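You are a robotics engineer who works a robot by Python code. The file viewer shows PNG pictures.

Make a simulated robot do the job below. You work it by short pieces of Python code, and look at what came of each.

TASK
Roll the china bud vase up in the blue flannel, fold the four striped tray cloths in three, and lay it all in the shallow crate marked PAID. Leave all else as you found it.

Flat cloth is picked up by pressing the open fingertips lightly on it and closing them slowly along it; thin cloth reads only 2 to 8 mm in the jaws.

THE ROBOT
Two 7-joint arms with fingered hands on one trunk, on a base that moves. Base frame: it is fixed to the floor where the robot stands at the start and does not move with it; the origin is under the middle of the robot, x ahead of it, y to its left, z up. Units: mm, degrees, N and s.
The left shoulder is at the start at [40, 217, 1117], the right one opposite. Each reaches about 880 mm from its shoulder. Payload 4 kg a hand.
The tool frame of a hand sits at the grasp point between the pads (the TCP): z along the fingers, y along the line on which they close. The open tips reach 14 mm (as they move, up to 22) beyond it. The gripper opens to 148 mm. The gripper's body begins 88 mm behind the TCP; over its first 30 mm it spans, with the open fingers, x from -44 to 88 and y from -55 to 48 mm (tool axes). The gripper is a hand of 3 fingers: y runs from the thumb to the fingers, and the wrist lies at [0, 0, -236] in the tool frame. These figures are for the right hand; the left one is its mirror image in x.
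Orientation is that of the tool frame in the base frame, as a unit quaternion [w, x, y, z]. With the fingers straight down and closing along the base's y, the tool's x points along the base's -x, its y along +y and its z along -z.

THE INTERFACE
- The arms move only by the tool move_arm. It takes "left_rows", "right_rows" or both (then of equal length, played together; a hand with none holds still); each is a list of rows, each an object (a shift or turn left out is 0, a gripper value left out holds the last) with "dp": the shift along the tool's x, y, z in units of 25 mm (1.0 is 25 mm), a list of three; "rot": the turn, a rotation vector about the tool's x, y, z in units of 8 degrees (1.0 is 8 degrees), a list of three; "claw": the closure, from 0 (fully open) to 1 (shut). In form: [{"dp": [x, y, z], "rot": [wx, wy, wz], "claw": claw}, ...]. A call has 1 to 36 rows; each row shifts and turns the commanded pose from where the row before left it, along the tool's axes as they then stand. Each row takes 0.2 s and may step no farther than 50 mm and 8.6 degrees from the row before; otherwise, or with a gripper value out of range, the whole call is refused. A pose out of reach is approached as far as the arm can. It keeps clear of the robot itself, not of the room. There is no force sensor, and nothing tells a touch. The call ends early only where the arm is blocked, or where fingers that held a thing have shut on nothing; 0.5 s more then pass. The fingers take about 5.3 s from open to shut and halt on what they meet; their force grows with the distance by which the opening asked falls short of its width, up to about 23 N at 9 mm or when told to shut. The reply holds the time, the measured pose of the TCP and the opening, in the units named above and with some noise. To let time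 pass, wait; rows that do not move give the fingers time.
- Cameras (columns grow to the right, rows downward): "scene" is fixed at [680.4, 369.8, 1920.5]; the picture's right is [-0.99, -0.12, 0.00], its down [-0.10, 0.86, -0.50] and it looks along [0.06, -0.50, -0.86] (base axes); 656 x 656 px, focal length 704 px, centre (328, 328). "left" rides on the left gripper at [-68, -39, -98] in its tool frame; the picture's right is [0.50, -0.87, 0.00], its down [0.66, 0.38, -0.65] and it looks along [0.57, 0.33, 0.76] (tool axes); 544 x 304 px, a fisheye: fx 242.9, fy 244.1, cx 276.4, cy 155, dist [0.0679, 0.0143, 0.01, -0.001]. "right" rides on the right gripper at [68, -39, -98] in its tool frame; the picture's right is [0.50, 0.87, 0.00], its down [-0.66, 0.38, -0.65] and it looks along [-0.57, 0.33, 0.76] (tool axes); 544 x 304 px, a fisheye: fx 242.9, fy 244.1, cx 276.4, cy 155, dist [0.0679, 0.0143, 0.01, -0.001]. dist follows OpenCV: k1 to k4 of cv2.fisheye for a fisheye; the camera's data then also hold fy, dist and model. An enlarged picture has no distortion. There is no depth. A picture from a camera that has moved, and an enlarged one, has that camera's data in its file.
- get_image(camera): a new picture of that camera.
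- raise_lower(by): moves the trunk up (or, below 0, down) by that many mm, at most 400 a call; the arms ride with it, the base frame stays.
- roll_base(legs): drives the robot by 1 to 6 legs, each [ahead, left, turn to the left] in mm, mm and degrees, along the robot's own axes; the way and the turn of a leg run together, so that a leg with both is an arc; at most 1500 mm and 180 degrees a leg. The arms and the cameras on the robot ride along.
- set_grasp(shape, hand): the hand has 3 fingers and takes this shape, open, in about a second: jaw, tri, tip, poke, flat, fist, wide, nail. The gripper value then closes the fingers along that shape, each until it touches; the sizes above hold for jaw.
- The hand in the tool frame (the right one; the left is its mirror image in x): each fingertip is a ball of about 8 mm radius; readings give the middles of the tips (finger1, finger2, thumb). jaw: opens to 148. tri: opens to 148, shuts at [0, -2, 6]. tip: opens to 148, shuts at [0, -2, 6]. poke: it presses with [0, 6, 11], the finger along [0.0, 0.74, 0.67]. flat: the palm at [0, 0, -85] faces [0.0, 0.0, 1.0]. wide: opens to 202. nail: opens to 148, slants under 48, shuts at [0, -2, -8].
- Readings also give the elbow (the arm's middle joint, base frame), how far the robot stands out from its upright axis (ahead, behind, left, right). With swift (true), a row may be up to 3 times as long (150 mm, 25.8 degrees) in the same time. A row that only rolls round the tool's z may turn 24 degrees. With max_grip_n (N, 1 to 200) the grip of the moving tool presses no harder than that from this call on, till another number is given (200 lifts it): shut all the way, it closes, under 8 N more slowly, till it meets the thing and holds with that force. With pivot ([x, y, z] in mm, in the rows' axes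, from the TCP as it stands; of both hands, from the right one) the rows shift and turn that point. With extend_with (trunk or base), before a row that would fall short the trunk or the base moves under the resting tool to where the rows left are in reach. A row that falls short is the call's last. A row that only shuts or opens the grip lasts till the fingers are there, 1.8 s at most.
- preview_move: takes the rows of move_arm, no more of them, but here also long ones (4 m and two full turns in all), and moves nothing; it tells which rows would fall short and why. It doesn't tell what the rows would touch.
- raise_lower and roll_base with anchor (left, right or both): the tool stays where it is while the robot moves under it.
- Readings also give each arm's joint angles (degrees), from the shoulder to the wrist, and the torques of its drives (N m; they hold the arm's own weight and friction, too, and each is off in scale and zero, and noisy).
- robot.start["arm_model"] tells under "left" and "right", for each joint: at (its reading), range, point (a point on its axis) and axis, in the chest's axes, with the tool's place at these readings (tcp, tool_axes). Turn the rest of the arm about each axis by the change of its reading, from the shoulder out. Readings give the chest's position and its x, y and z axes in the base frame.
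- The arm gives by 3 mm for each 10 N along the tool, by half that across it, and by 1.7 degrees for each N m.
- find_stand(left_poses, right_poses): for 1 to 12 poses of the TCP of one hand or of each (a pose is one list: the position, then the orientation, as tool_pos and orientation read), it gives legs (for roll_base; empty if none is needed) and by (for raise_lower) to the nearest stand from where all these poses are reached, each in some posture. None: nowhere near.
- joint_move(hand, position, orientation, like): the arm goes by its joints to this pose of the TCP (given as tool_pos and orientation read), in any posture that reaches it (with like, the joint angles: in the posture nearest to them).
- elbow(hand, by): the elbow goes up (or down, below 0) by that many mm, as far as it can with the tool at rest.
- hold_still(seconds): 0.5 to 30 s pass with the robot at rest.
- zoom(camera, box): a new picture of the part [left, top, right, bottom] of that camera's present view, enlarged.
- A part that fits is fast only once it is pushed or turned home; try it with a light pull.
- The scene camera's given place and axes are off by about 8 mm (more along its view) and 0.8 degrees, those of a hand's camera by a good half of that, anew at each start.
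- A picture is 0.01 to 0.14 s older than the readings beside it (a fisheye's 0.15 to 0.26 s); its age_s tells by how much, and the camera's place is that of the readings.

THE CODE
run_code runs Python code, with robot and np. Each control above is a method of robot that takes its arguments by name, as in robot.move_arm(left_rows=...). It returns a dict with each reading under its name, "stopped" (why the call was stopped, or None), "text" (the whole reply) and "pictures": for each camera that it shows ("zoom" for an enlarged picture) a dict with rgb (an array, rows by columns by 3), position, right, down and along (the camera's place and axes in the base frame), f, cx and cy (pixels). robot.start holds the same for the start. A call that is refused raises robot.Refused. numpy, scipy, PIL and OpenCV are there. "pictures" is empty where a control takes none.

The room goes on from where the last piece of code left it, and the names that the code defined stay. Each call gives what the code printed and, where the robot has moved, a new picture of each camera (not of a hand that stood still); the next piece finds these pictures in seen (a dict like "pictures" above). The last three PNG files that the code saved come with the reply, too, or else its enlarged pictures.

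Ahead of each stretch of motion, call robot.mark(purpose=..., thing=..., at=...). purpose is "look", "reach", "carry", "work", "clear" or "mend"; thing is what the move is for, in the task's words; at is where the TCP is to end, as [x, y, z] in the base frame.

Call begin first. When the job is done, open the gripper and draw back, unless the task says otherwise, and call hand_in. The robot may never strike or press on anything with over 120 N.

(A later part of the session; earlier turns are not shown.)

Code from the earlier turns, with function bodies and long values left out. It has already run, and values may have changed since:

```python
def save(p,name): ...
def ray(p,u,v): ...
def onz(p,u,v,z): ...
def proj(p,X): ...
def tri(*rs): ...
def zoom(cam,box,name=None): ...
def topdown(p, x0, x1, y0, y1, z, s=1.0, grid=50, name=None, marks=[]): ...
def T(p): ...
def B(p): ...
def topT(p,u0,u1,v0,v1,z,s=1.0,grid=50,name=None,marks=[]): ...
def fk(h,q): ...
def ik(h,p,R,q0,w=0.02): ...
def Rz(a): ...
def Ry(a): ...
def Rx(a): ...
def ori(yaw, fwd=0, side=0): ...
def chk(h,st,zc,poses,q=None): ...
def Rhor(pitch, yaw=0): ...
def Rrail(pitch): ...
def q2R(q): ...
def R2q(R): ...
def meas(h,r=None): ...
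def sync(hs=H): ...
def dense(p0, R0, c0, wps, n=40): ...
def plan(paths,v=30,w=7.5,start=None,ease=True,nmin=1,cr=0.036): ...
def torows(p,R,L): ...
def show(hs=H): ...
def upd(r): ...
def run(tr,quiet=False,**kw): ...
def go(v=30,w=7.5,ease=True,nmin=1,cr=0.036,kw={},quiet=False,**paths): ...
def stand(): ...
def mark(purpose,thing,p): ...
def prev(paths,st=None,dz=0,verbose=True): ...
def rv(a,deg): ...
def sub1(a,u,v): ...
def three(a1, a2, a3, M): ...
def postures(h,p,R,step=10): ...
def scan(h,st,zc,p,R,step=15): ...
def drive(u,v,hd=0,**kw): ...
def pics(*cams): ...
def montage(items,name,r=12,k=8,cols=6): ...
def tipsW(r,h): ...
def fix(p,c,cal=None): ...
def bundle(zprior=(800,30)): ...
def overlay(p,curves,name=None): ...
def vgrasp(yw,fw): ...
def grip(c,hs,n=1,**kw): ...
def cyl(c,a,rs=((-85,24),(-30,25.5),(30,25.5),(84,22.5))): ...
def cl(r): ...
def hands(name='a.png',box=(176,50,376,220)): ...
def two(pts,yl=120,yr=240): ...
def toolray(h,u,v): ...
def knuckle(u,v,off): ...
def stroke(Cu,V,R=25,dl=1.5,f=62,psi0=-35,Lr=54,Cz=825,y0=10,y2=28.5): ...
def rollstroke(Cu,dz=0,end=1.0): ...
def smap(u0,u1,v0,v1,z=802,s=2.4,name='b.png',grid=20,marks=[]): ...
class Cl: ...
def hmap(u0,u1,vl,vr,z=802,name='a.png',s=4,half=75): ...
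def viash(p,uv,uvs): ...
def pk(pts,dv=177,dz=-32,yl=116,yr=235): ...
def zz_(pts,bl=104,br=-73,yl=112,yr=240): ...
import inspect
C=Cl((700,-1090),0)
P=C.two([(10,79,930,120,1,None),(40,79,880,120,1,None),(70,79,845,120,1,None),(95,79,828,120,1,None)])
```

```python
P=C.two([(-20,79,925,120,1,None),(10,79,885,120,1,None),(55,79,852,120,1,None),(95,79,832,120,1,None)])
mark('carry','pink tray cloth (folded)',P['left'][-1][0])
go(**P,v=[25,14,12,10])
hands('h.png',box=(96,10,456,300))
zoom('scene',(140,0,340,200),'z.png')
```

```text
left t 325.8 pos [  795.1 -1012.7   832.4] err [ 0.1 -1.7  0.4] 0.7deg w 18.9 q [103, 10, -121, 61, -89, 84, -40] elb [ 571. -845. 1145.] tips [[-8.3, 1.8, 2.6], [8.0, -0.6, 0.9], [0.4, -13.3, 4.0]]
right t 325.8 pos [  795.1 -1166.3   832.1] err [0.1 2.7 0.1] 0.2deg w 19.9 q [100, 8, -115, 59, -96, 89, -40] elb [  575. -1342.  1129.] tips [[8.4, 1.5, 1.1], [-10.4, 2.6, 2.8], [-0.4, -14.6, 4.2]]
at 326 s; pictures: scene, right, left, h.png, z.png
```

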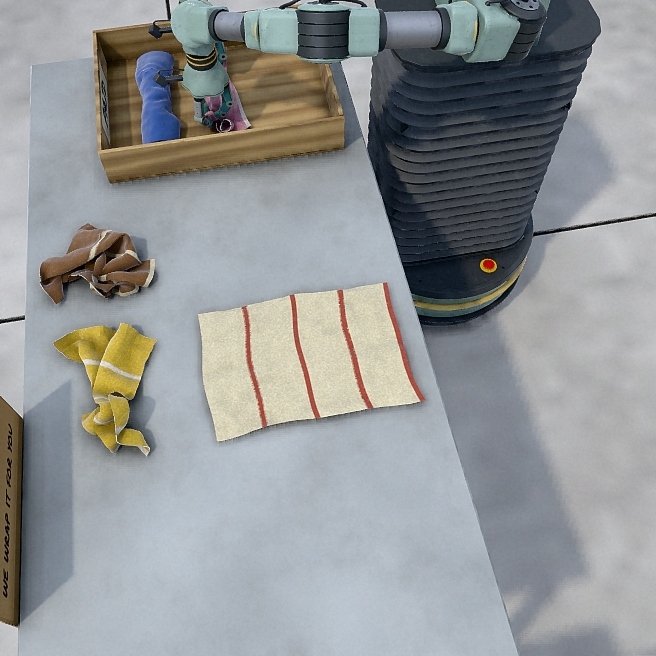

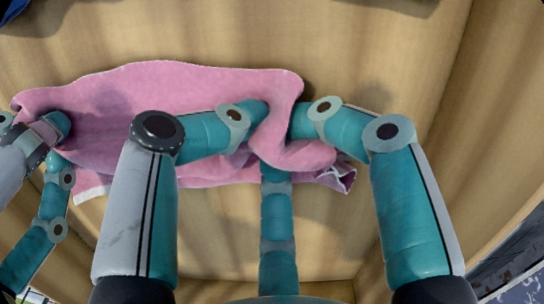

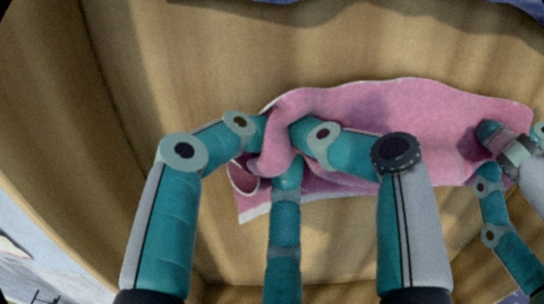

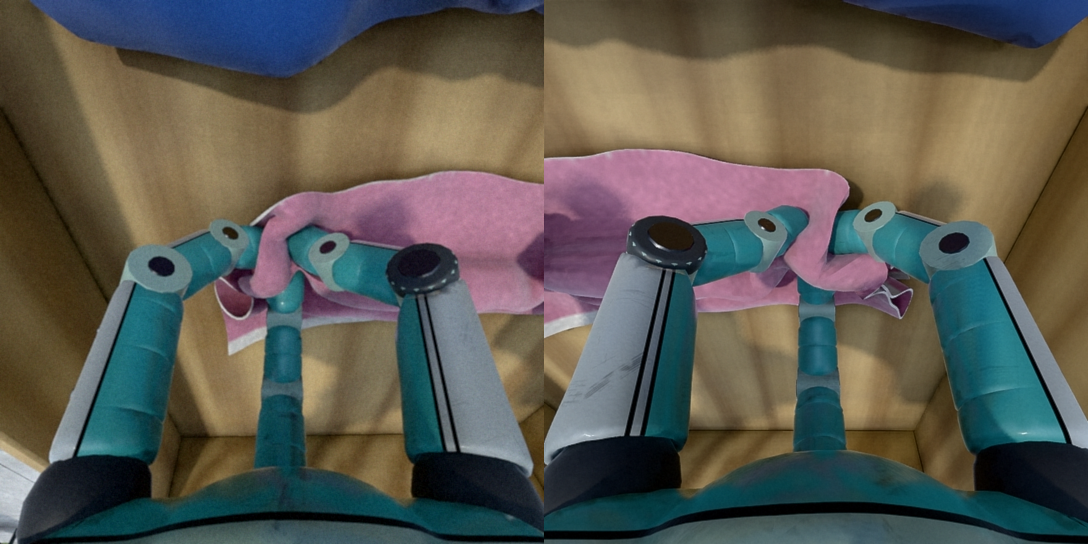

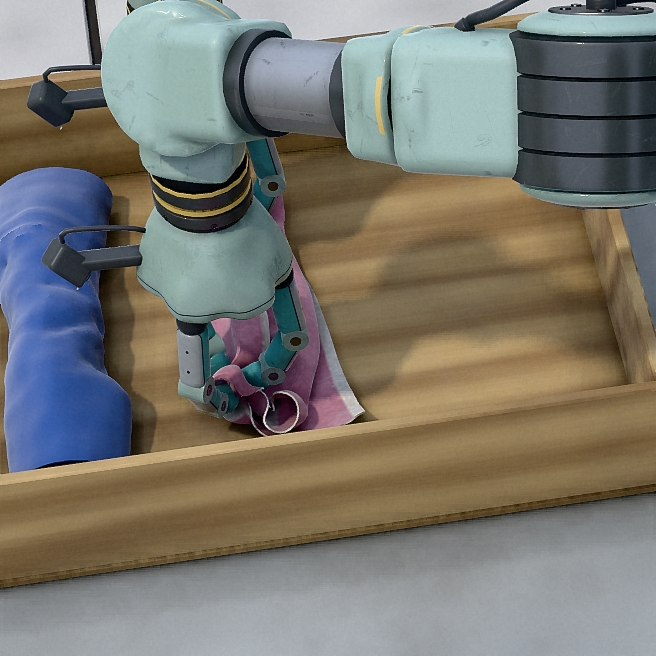

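```python
P=C.two([(97,79,826,120,1,None)])
mark('clear','pink tray cloth (folded)',np.array([785,-990,826.]))
go(**P,v=10)
P=C.two([(97,79,826,120,1,14),(85,100,825.5,120,1,38)])
go(**P,v=5,cr=0.04,ease=False)
hands('h.png',box=(96,10,456,300))
zoom('scene',(140,0,340,200),'z.png')
```

```text
left t 326.9 pos [  797.1 -1012.5   827.2] err [ 0.1 -1.5  1.2] 0.7deg w 18.9 q [102, 10, -121, 60, -89, 84, -41] elb [ 572. -846. 1140.] tips [[-8.3, 1.8, 2.6], [8.0, -0.6, 0.9], [0.4, -13.3, 4.0]]
right t 326.9 pos [  797.  -1165.8   827.2] err [0.  3.2 1.2] 0.2deg w 19.9 q [99, 8, -115, 58, -96, 89, -41] elb [  576. -1339.  1125.] tips [[8.4, 1.5, 1.1], [-9.7, 4.4, 2.8], [-0.4, -14.6, 4.2]]
left t 329.8 pos [ 785.4 -990.2  825.8] err [ 0.4 -0.2  0.3] 0.5deg w 60.5 q [104, 14, -122, 67, -90, 82, -38] elb [ 567. -820. 1147.] tips [[-33.6, 19.3, 6.0], [35.4, 19.2, 6.3], [-0.3, -38.7, 5.9]]
right t 329.8 pos [  785.4 -1188.7   825.8] err [0.4 1.3 0.3] 0.1deg w 61.2 q [100, 13, -115, 65, -97, 87, -38] elb [  571. -1369.  1131.] tips [[33.6, 19.4, 6.2], [-34.8, 18.8, 6.4], [-0.4, -38.5, 5.9]]
at 330 s; pictures: scene, right, left, h.png, z.png
```

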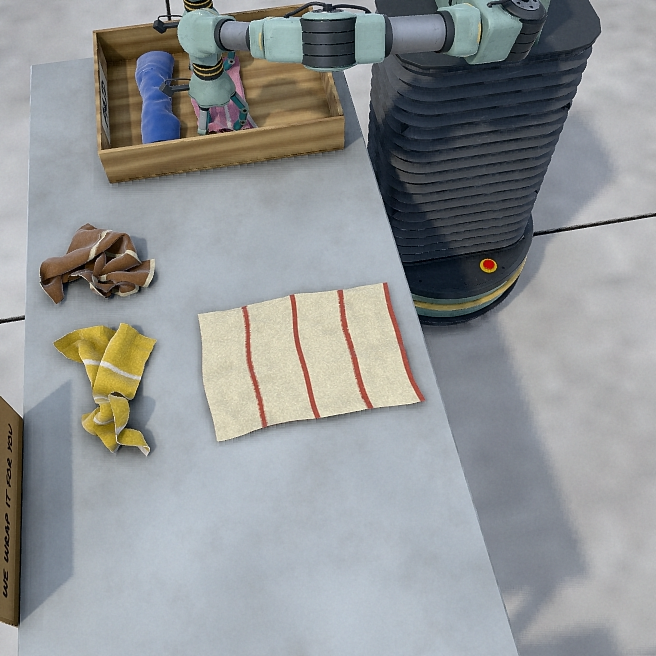

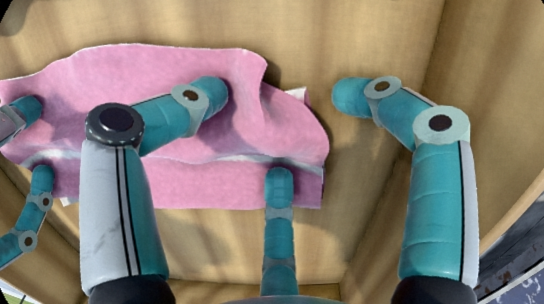

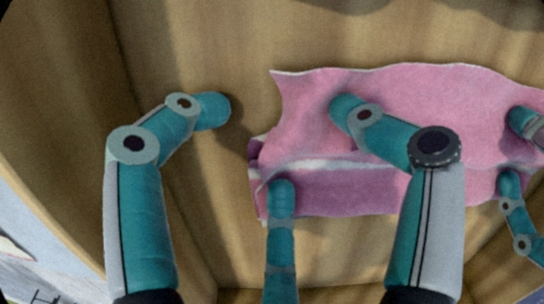

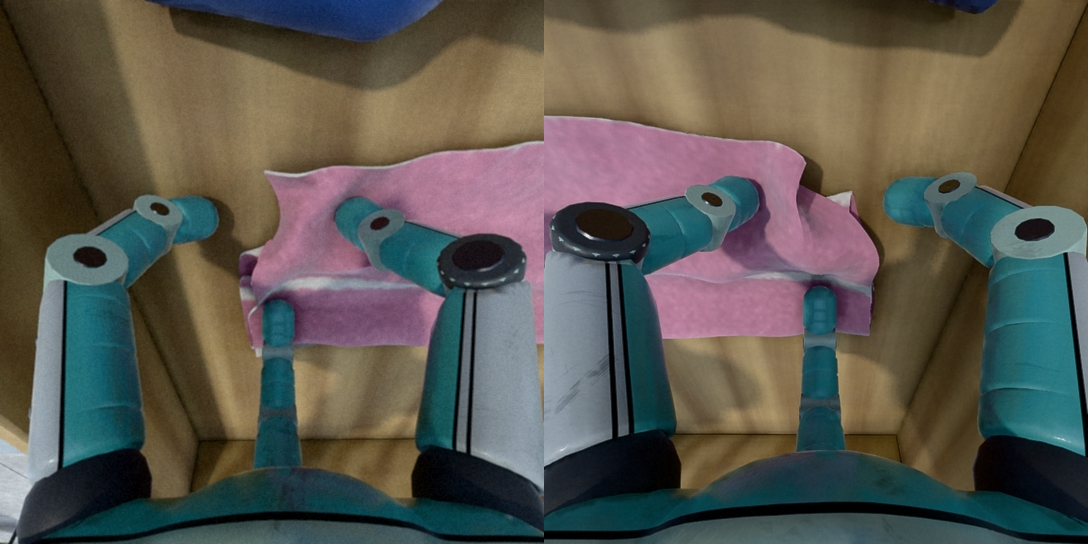

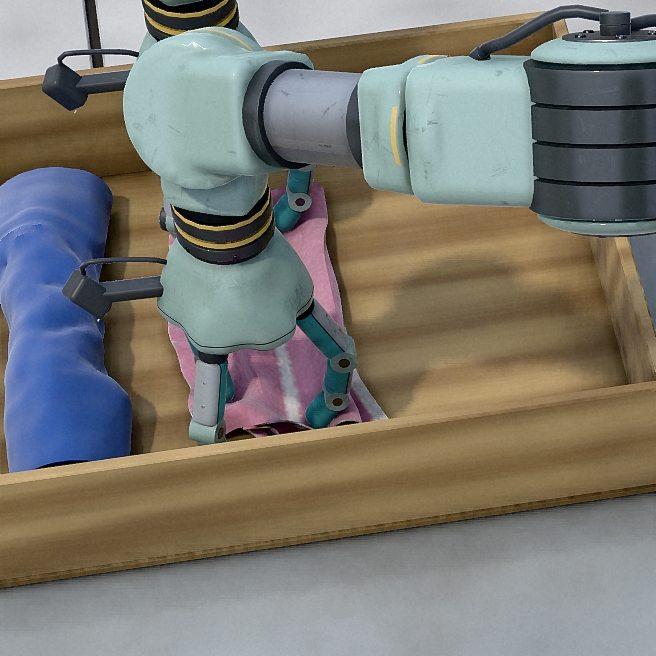

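```python
P=C.two([(85,100,850,120,1,38),(30,100,945,120,1,38)])
mark('clear','pink tray cloth (folded)',P['left'][-1][0])
go(**P,v=[12,30])
hmap(660,880,-1060,-1120,z=814,name='a.png',s=2,half=130)
smap(520,1030,-1290,-880,812,2,'m.png')
```

```text
left t 331.9 pos [ 729.5 -989.3  945.1] err [-0.5  0.7  0.1] 0.3deg w 58.8 q [118, 19, -119, 82, -88, 91, -34] elb [ 531. -788. 1233.] tips [[-33.6, 19.3, 6.0], [32.5, 19.1, 6.5], [-0.3, -38.7, 5.9]]
right t 331.9 pos [  729.6 -1189.    945. ] err [-0.4  1.   0. ] 0.1deg w 59.1 q [114, 18, -112, 80, -95, 96, -33] elb [  541. -1402.  1215.] tips [[33.6, 19.4, 6.2], [-33.4, 19.1, 5.8], [0.1, -37.9, 6.1]]
at 332 s; pictures: scene, right, left, a.png, m.png
```

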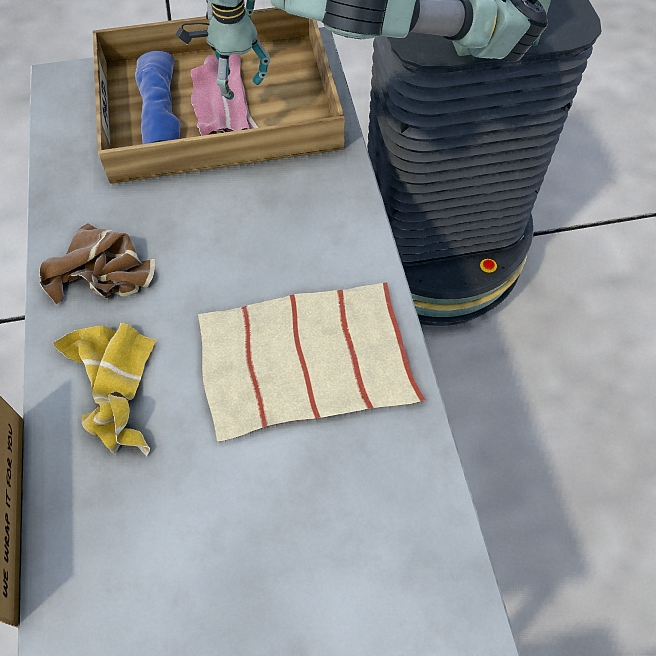

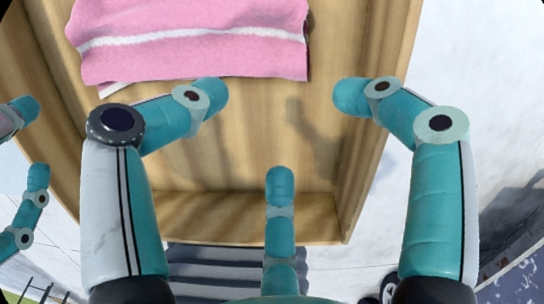

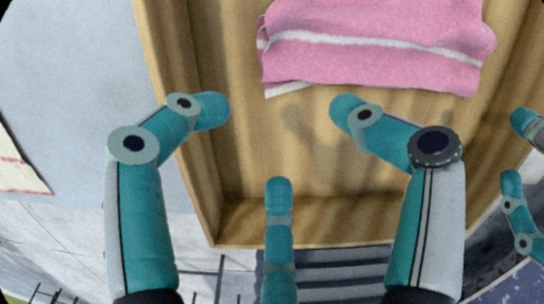

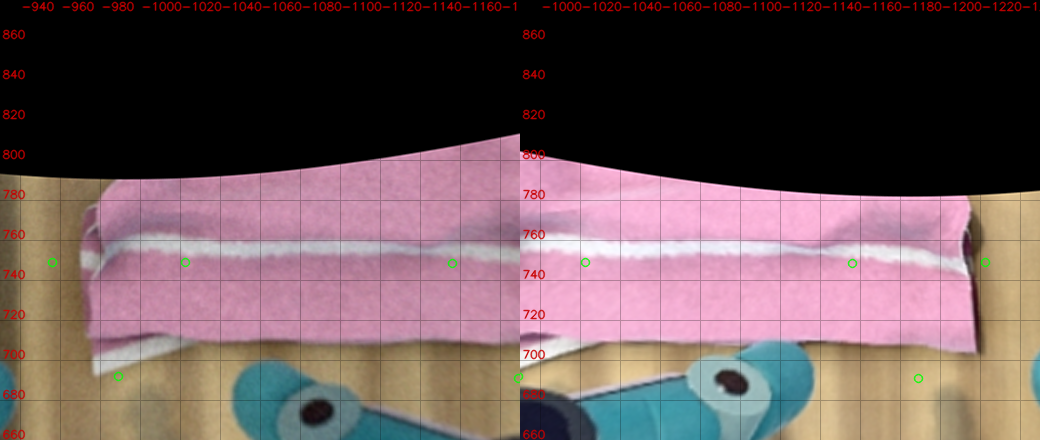

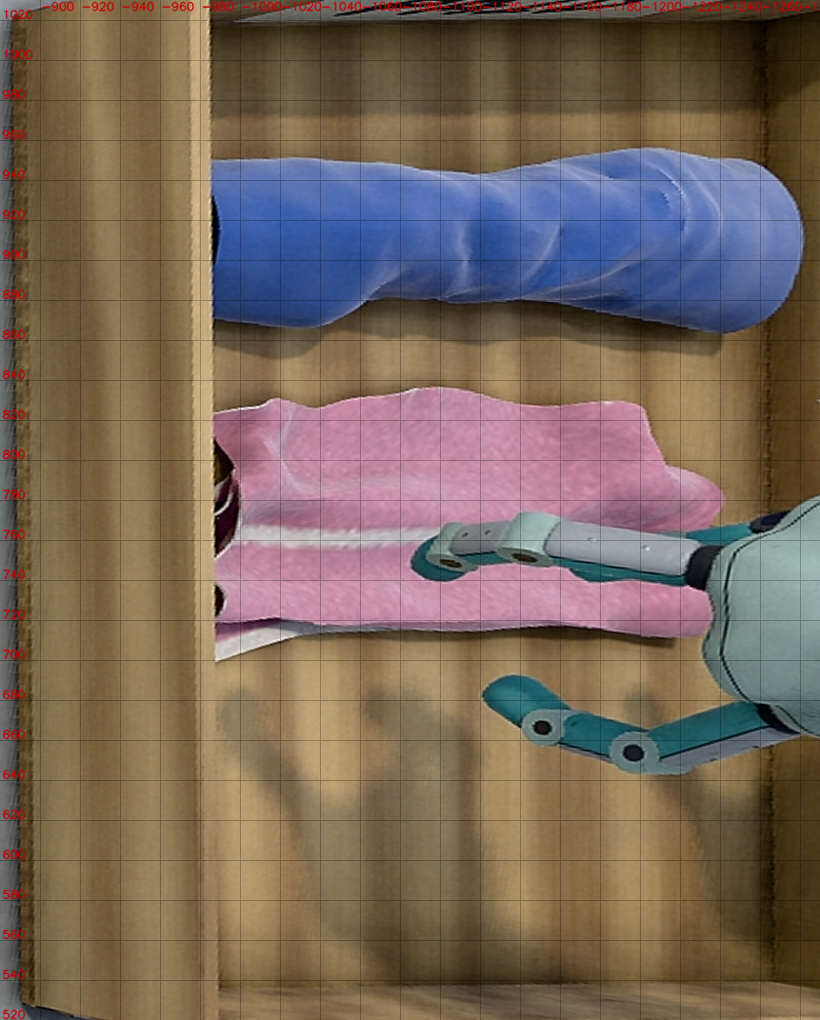

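```python
zoom('scene',(175,40,275,140),'z.png')
smap(470,1200,-860,-200,803,1.5,'m.png')
zoom('scene',(20,210,180,470),'y.png')
```

```text
at 332 s; pictures: z.png, m.png, y.png
```

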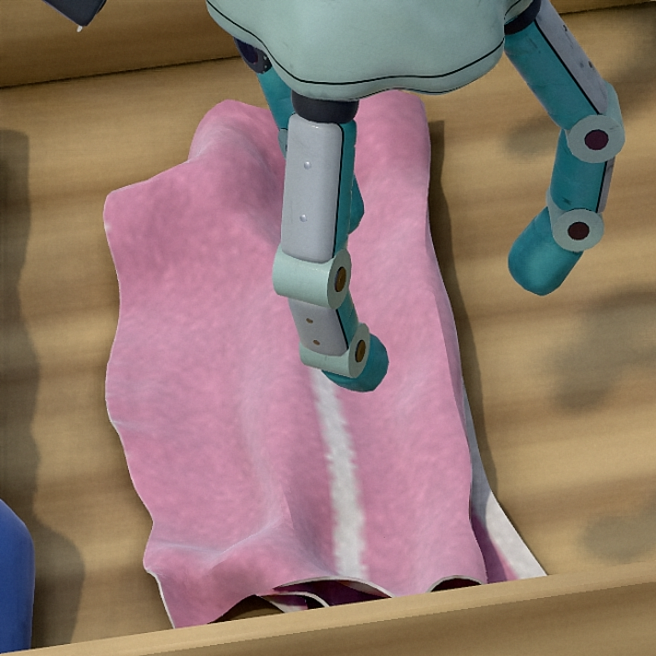

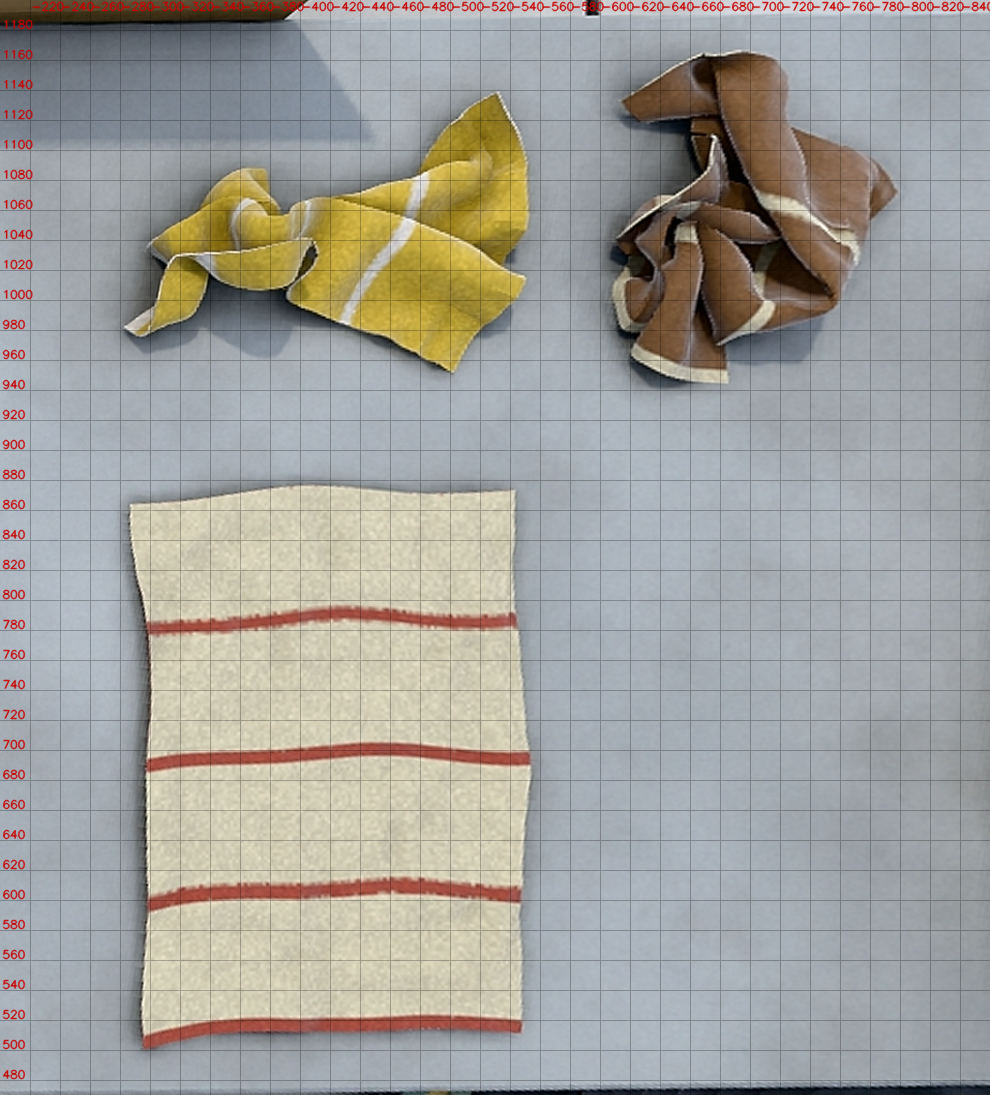

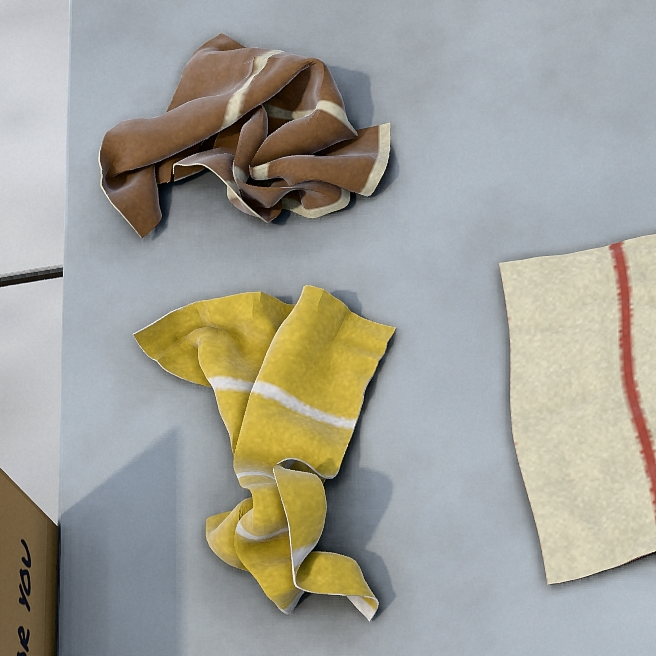

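```python
C=Cl((753.5,-423),1.2)
r0=36; bt=107
def pleat_pts(C,r0=36,bt=107,yaw=150):
    a1=-(r0-8)*0.866; b1=bt+4
    app=C.two([(0,bt+r0/2,850,yaw,0,r0),(0,bt+r0/2,811,yaw,0,r0)])
    clo=C.two([(a1,b1,812,yaw,0,8)])
    car=C.two([(a1-25,b1,850,yaw,4,None),(a1-85,b1,872,yaw,10,None),(a1-150,b1,866,yaw,17,None),(a1-190,b1,845,yaw,22,None),(-230,b1,824,yaw,25,None)])
    return app,clo,car
app,clo,car=pleat_pts(C)
allp={h:app[h]+clo[h]+car[h] for h in app}
for st in [(112,-423),(100,-423)]:
    t=prev(allp,st=st)
```

```text
every row is in reach
every row is in reach
at 332 s; pictures: scene
```

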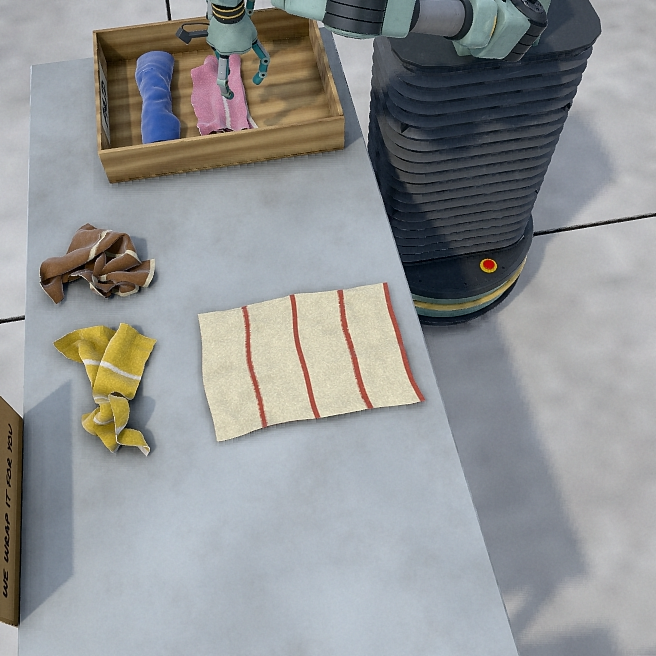

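```python
P=C.two([(0,bt+r0/2,838,150,0,r0)])
mark('reach','cream tray cloth',P['left'][0][0])
drive(115,-423)
sync()
go(**P,v=30)
hmap(660,840,-300,-546,z=802,name='a.png',s=3,half=75)
```

```text
stand [ 118.3 -426.7   -0.2] [660.0, 280.0, 390.0, 380.0]
left t 337.6 pos [ 750.8 -297.2  837.8] err [-0.1  0.9 -0.2] 0.1deg w 55.3 q [103, 12, -122, 57, -88, 87, -17] elb [ 513. -155. 1143.] tips [[-31.3, 17.7, 6.4], [30.5, 19.1, 5.8], [0.3, -36.4, 4.9]]
right t 337.6 pos [ 756.  -546.8  838.5] err [-0.2  1.2  0.5] 0.3deg w 56.0 q [100, 12, -115, 54, -96, 92, -22] elb [ 515. -689. 1128.] tips [[31.0, 17.2, 6.0], [-31.8, 18.3, 6.2], [-0.1, -36.1, 5.2]]
at 338 s; pictures: scene, right, left, a.png
```

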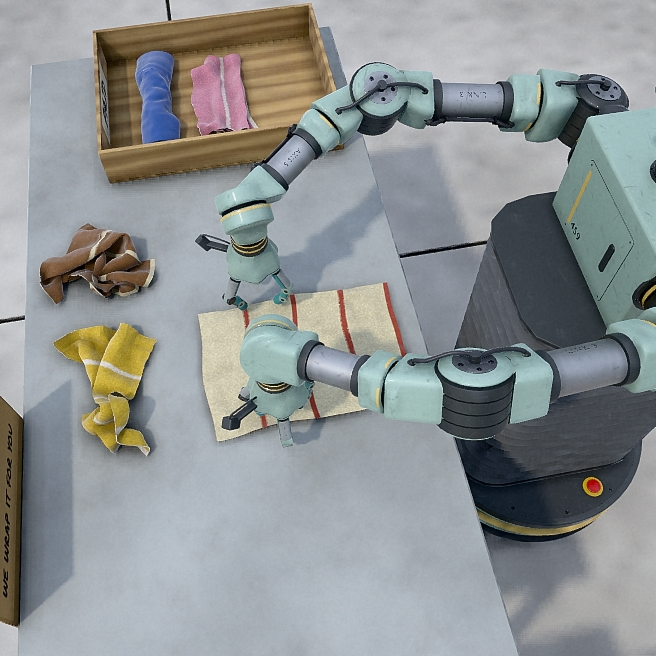

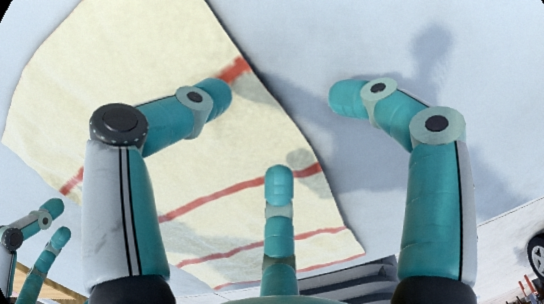

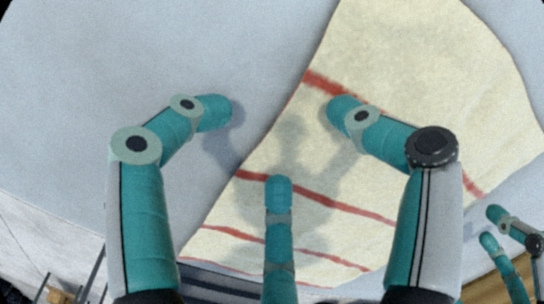

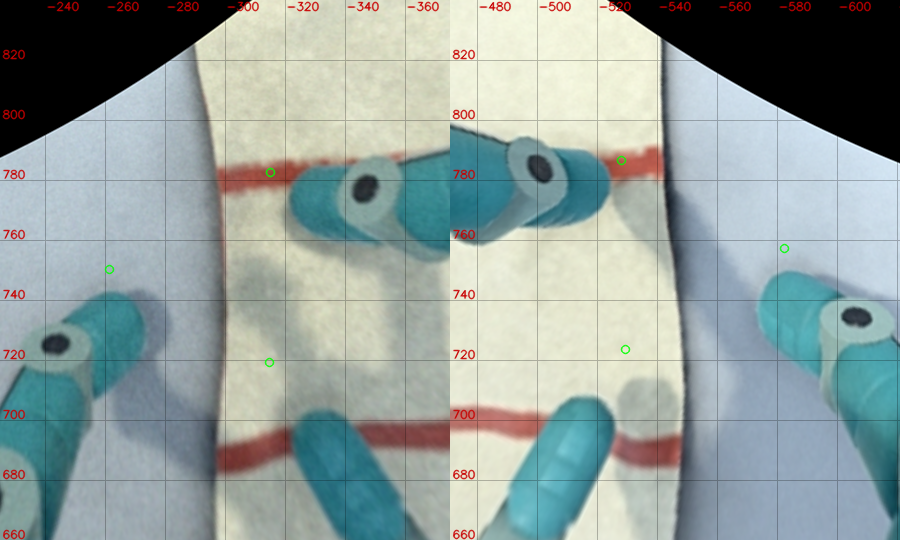

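```python
P=C.two([(0,bt+r0/2,811,150,0,r0)])
mark('reach','cream tray cloth',P['left'][0][0])
go(**P,v=8)
a1=-(r0-8)*0.866; b1=bt+4
P=C.two([(a1*0.75,bt+7.5,811.5,150,0,15)])
go(**P,cr=0.03,ease=False)
hands('h.png',box=(146,30,406,250))
```

```text
left t 339.2 pos [ 750.5 -298.   815.5] err [-0.4 -0.   4.5] 0.2deg w 55.6 q [100, 12, -122, 56, -89, 85, -17] elb [ 515. -158. 1127.] tips [[-31.3, 17.7, 6.4], [30.0, 17.9, 5.3], [0.3, -36.4, 4.9]]
right t 339.2 pos [ 756.1 -546.6  815.6] err [-0.   1.3  4.6] 0.2deg w 56.3 q [97, 11, -115, 52, -96, 90, -21] elb [ 517. -688. 1111.] tips [[31.0, 17.2, 6.0], [-30.7, 17.6, 6.6], [-0.1, -36.1, 5.2]]
left t 341.9 pos [ 733.8 -308.4  812.5] err [0.9 0.5 1. ] 0.2deg w 18.5 q [101, 14, -122, 63, -90, 83, -10] elb [ 514. -149. 1134.] tips [[-7.0, 5.0, 0.8], [5.6, 5.0, 0.9], [-0.5, -9.6, 2.0]]
right t 341.9 pos [ 738.8 -536.7  811.3] err [ 1.1  1.1 -0.2] 0.2deg w 17.5 q [98, 13, -115, 60, -97, 88, -14] elb [ 515. -699. 1116.] tips [[4.7, -0.4, 1.1], [-5.0, 1.0, 1.1], [0.2, -12.5, 1.8]]
at 342 s; pictures: scene, right, left, h.png
```

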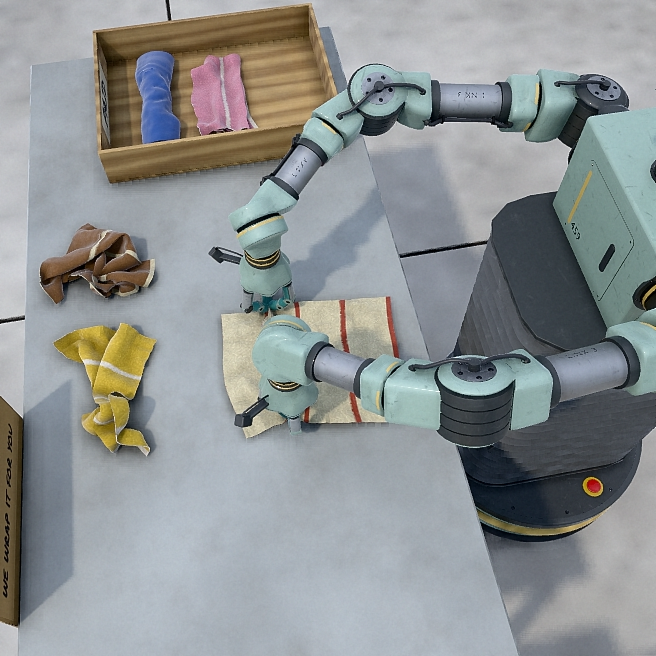

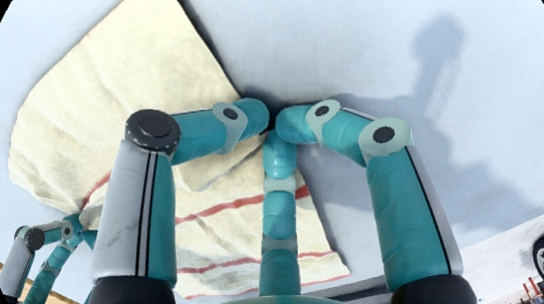

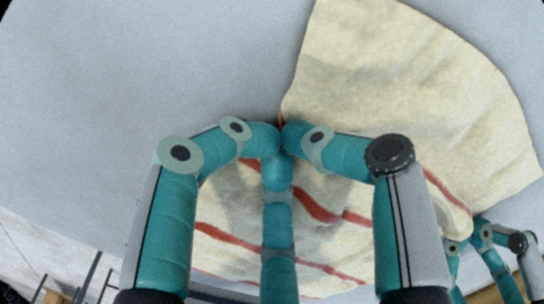

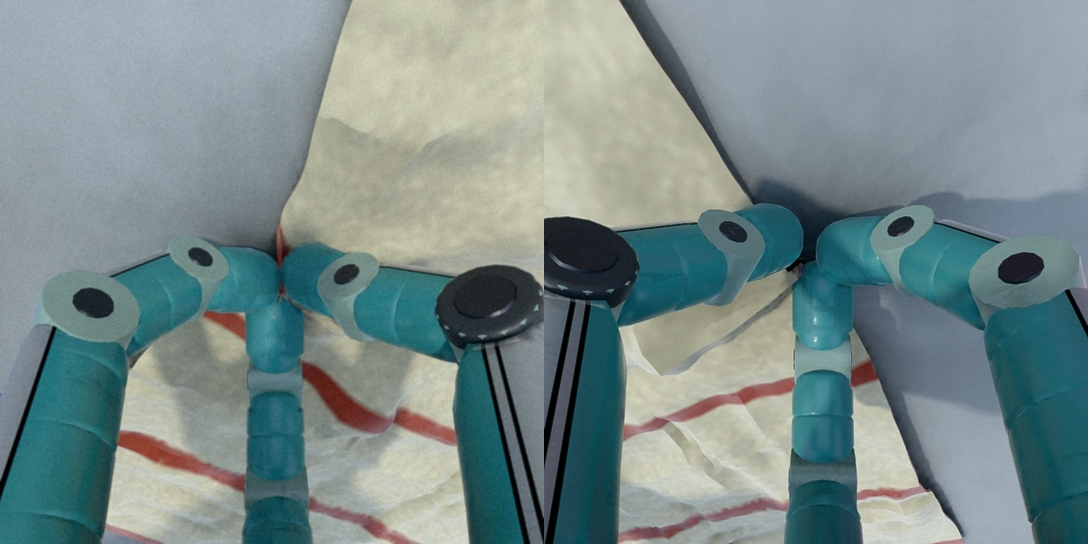

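```python
hands('h.png',box=(226,90,336,190))
zoom('scene',(200,270,420,460),'z.png')
a=zoom('left',(420,180,544,290),'y.png')
```

```text
at 342 s; pictures: h.png, z.png, y.png
```

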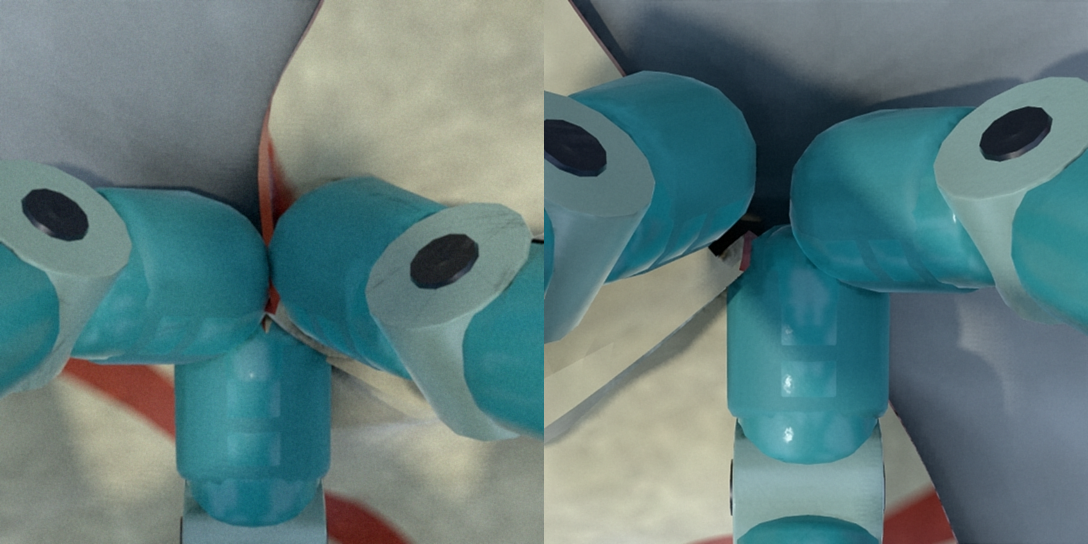

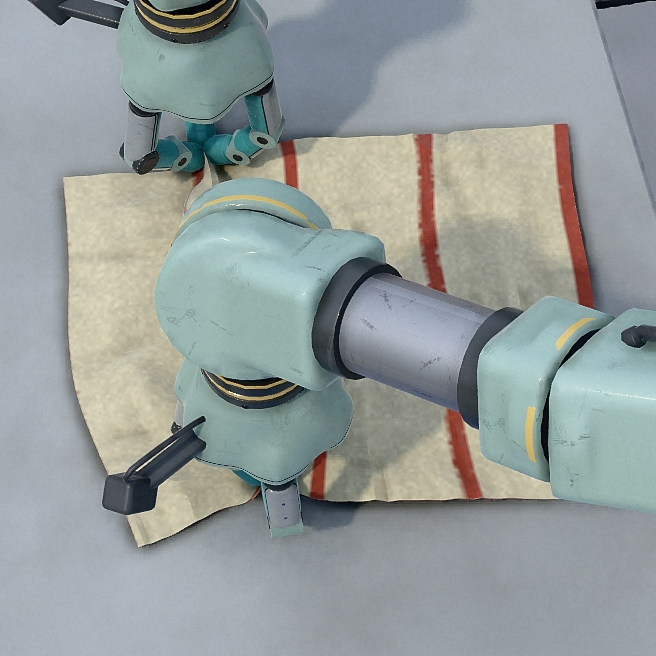

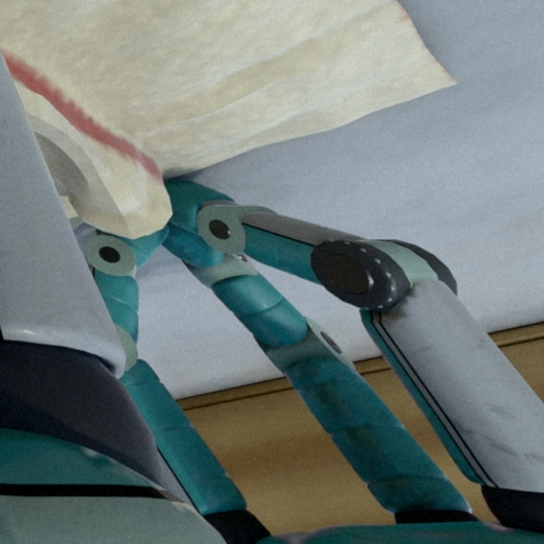

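```python
P=C.two([(-19,112,813,150,0,None)])
for h in P: P[h]=[(p,R,1) for p,R,c in P[h]]
go(**P,cr=0.04,ease=False)
P=C.two([(-34,110,842,150,3,None)])
mark('work','cream tray cloth (fold in three)',P['left'][0][0])
go(**P,v=10)
hands('h.png',box=(146,30,406,250))
zoom('scene',(200,270,420,460),'z.png')
```

```text
left t 343.0 pos [ 732.9 -310.3  813.6] err [0.8 1.1 0.6] 0.0deg w 14.3 q [102, 13, -122, 63, -90, 83, -10] elb [ 514. -150. 1135.] tips [[-5.6, 5.9, 2.5], [6.2, 4.5, 2.3], [-0.1, -8.4, 2.0]]
right t 343.0 pos [ 737.9 -534.3  812.8] err [ 1.   1.1 -0.2] 0.2deg w 13.6 q [98, 13, -115, 60, -97, 88, -14] elb [ 515. -698. 1118.] tips [[5.4, -1.3, 2.2], [-4.7, 1.8, 1.7], [0.2, -12.5, 1.8]]
left t 344.5 pos [ 717.6 -312.9  841.7] err [ 0.3  0.8 -0.3] 0.2deg w 14.0 q [106, 17, -121, 74, -92, 81, -2] elb [ 504. -129. 1163.] tips [[-5.6, 5.9, 2.5], [5.7, 5.2, 2.0], [-0.1, -8.4, 2.0]]
right t 344.5 pos [ 722.4 -531.8  842.5] err [0.6 1.9 0.5] 0.2deg w 13.6 q [102, 17, -114, 71, -100, 87, -6] elb [ 507. -721. 1144.] tips [[5.4, -1.3, 2.2], [-4.7, 1.8, 1.7], [0.2, -12.5, 1.8]]
at 344 s; pictures: scene, right, left, h.png, z.png
```

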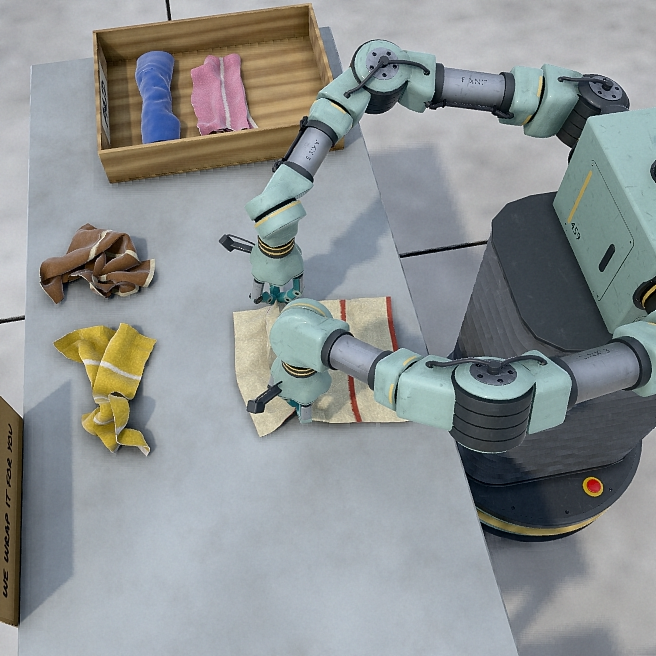

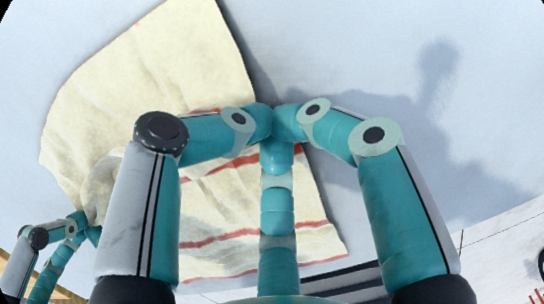

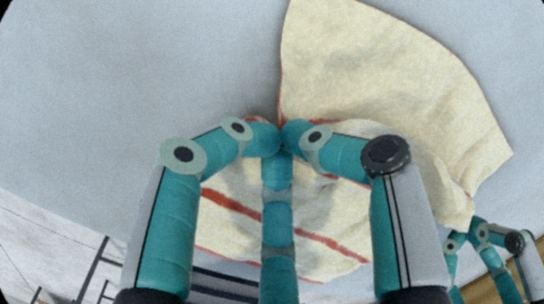

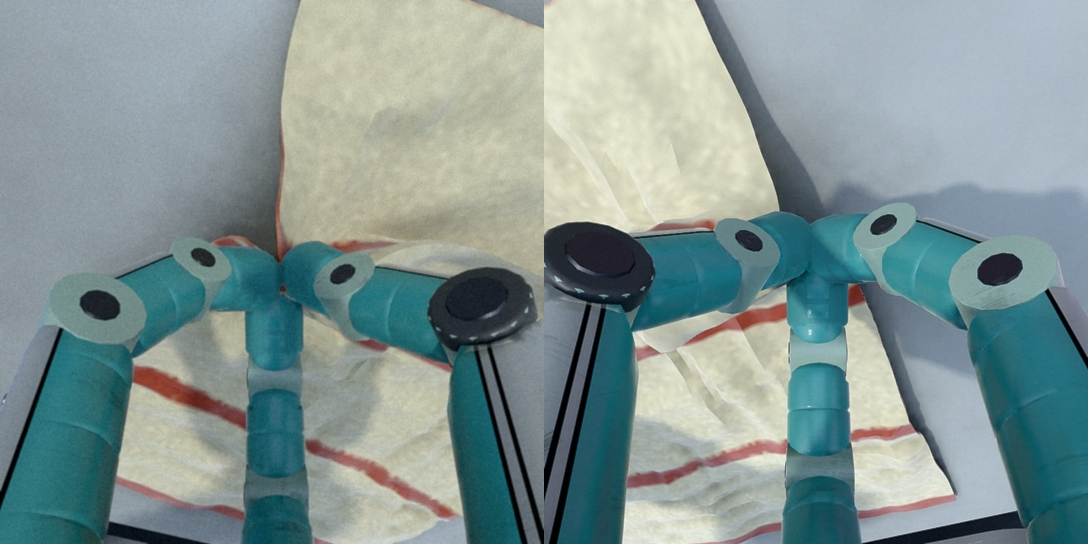

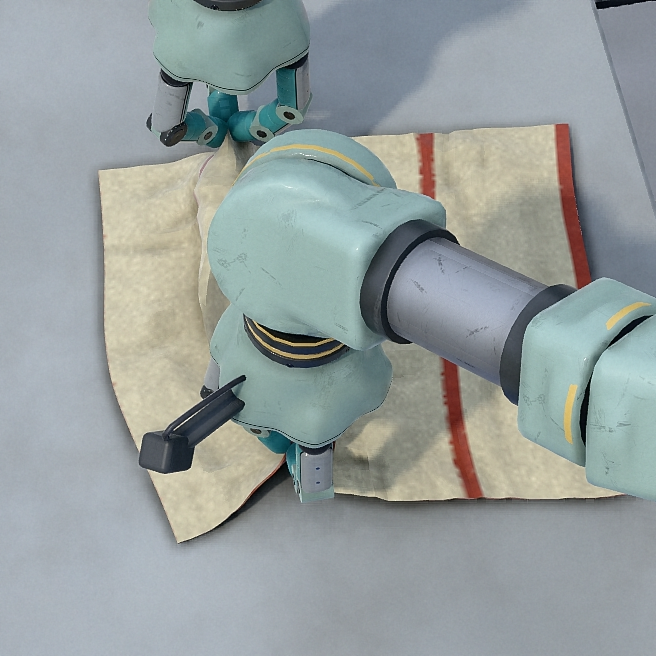

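```python
P=C.two([(-70,111,860,150,7,None),(-120,111,868,150,13,None),(-170,111,858,150,19,None)])
mark('work','cream tray cloth (fold in three)',C.p(-218,111,824))
go(**P,v=14)
zoom('scene',(230,270,450,460),'z.png')
hands('h.png',box=(96,10,456,300))
```

```text
left t 347.6 pos [ 581.1 -314.7  857.8] err [-0.2  0.8 -0.2] 0.3deg w 14.0 q [117, 26, -123, 125, -122, 72, 51] elb [ 466.  -72. 1218.] tips [[-5.3, 3.7, 1.7], [5.2, 5.1, 1.5], [-0.1, -8.4, 2.0]]
right t 347.6 pos [ 585.9 -536.6  858. ] err [0.1 0.9 0. ] 0.2deg w 13.3 q [110, 29, -114, 124, -127, 82, 42] elb [ 471. -798. 1181.] tips [[5.4, -1.3, 2.2], [-4.7, 0.8, 2.7], [0.5, -10.3, 2.1]]
at 348 s; pictures: scene, right, left, z.png, h.png
```

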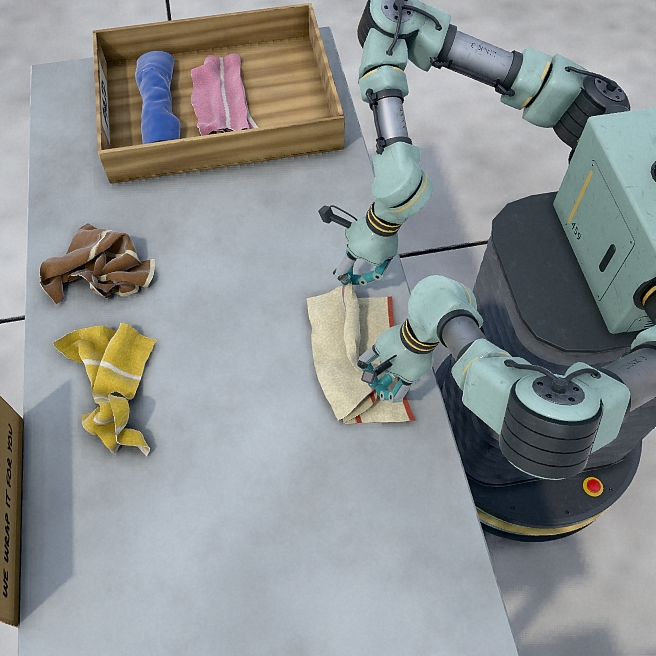

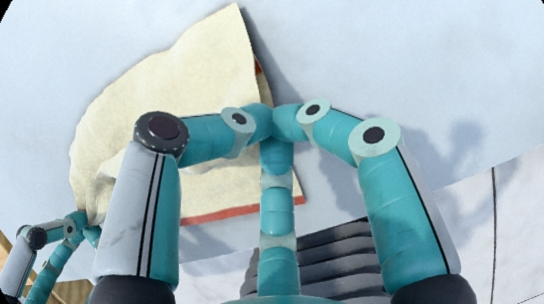

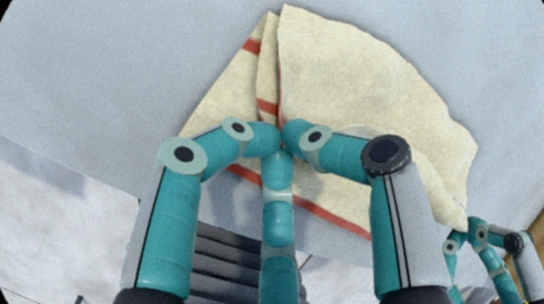

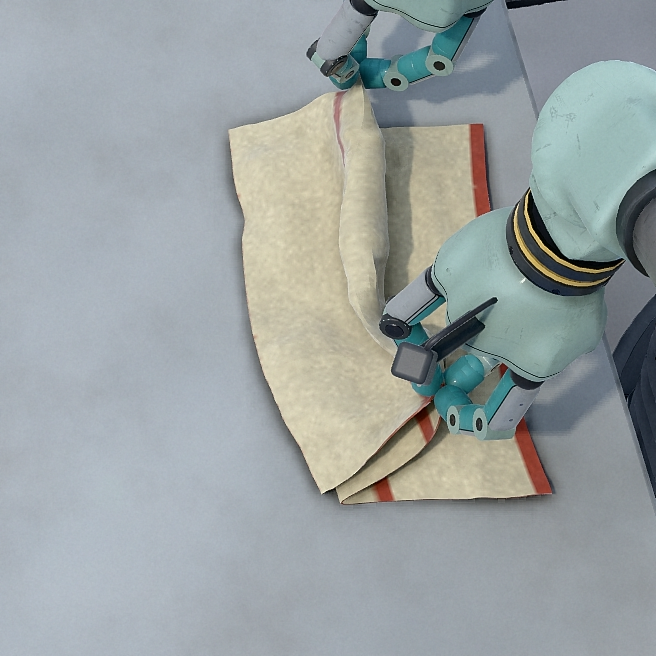

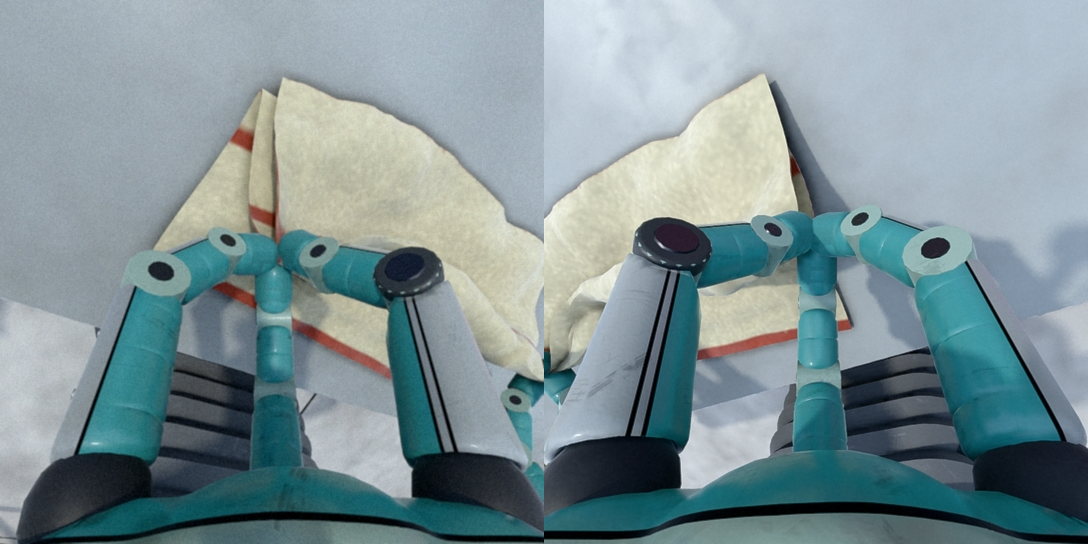

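```python
P=C.two([(-200,112,842,150,27,None),(-220,113,826,150,34,None)])
t=prev(P)
if 'every' in t:
    go(**P,v=10)
    zoom('scene',(250,270,450,460),'z.png')
    hmap(480,660,-300,-546,z=805,name='a.png',s=3,half=85)
```

```text
every row is in reach
left t 349.8 pos [ 531.1 -314.1  825.7] err [-0.   0.6 -0.3] 0.2deg w 14.0 q [113, 18, -132, 144, -161, 91, 81] elb [ 491. -120. 1197.] tips [[-5.3, 3.7, 1.7], [5.2, 5.1, 1.5], [0.6, -9.5, 3.5]]
right t 349.8 pos [ 536.3 -538.9  825.6] err [ 0.3  1.7 -0.4] 0.1deg w 13.3 q [107, 24, -124, 144, -163, 96, 68] elb [ 489. -767. 1161.] tips [[5.4, -1.3, 2.2], [-4.7, 0.8, 2.7], [0.5, -10.3, 2.1]]
at 350 s; pictures: scene, right, left, z.png, a.png
```

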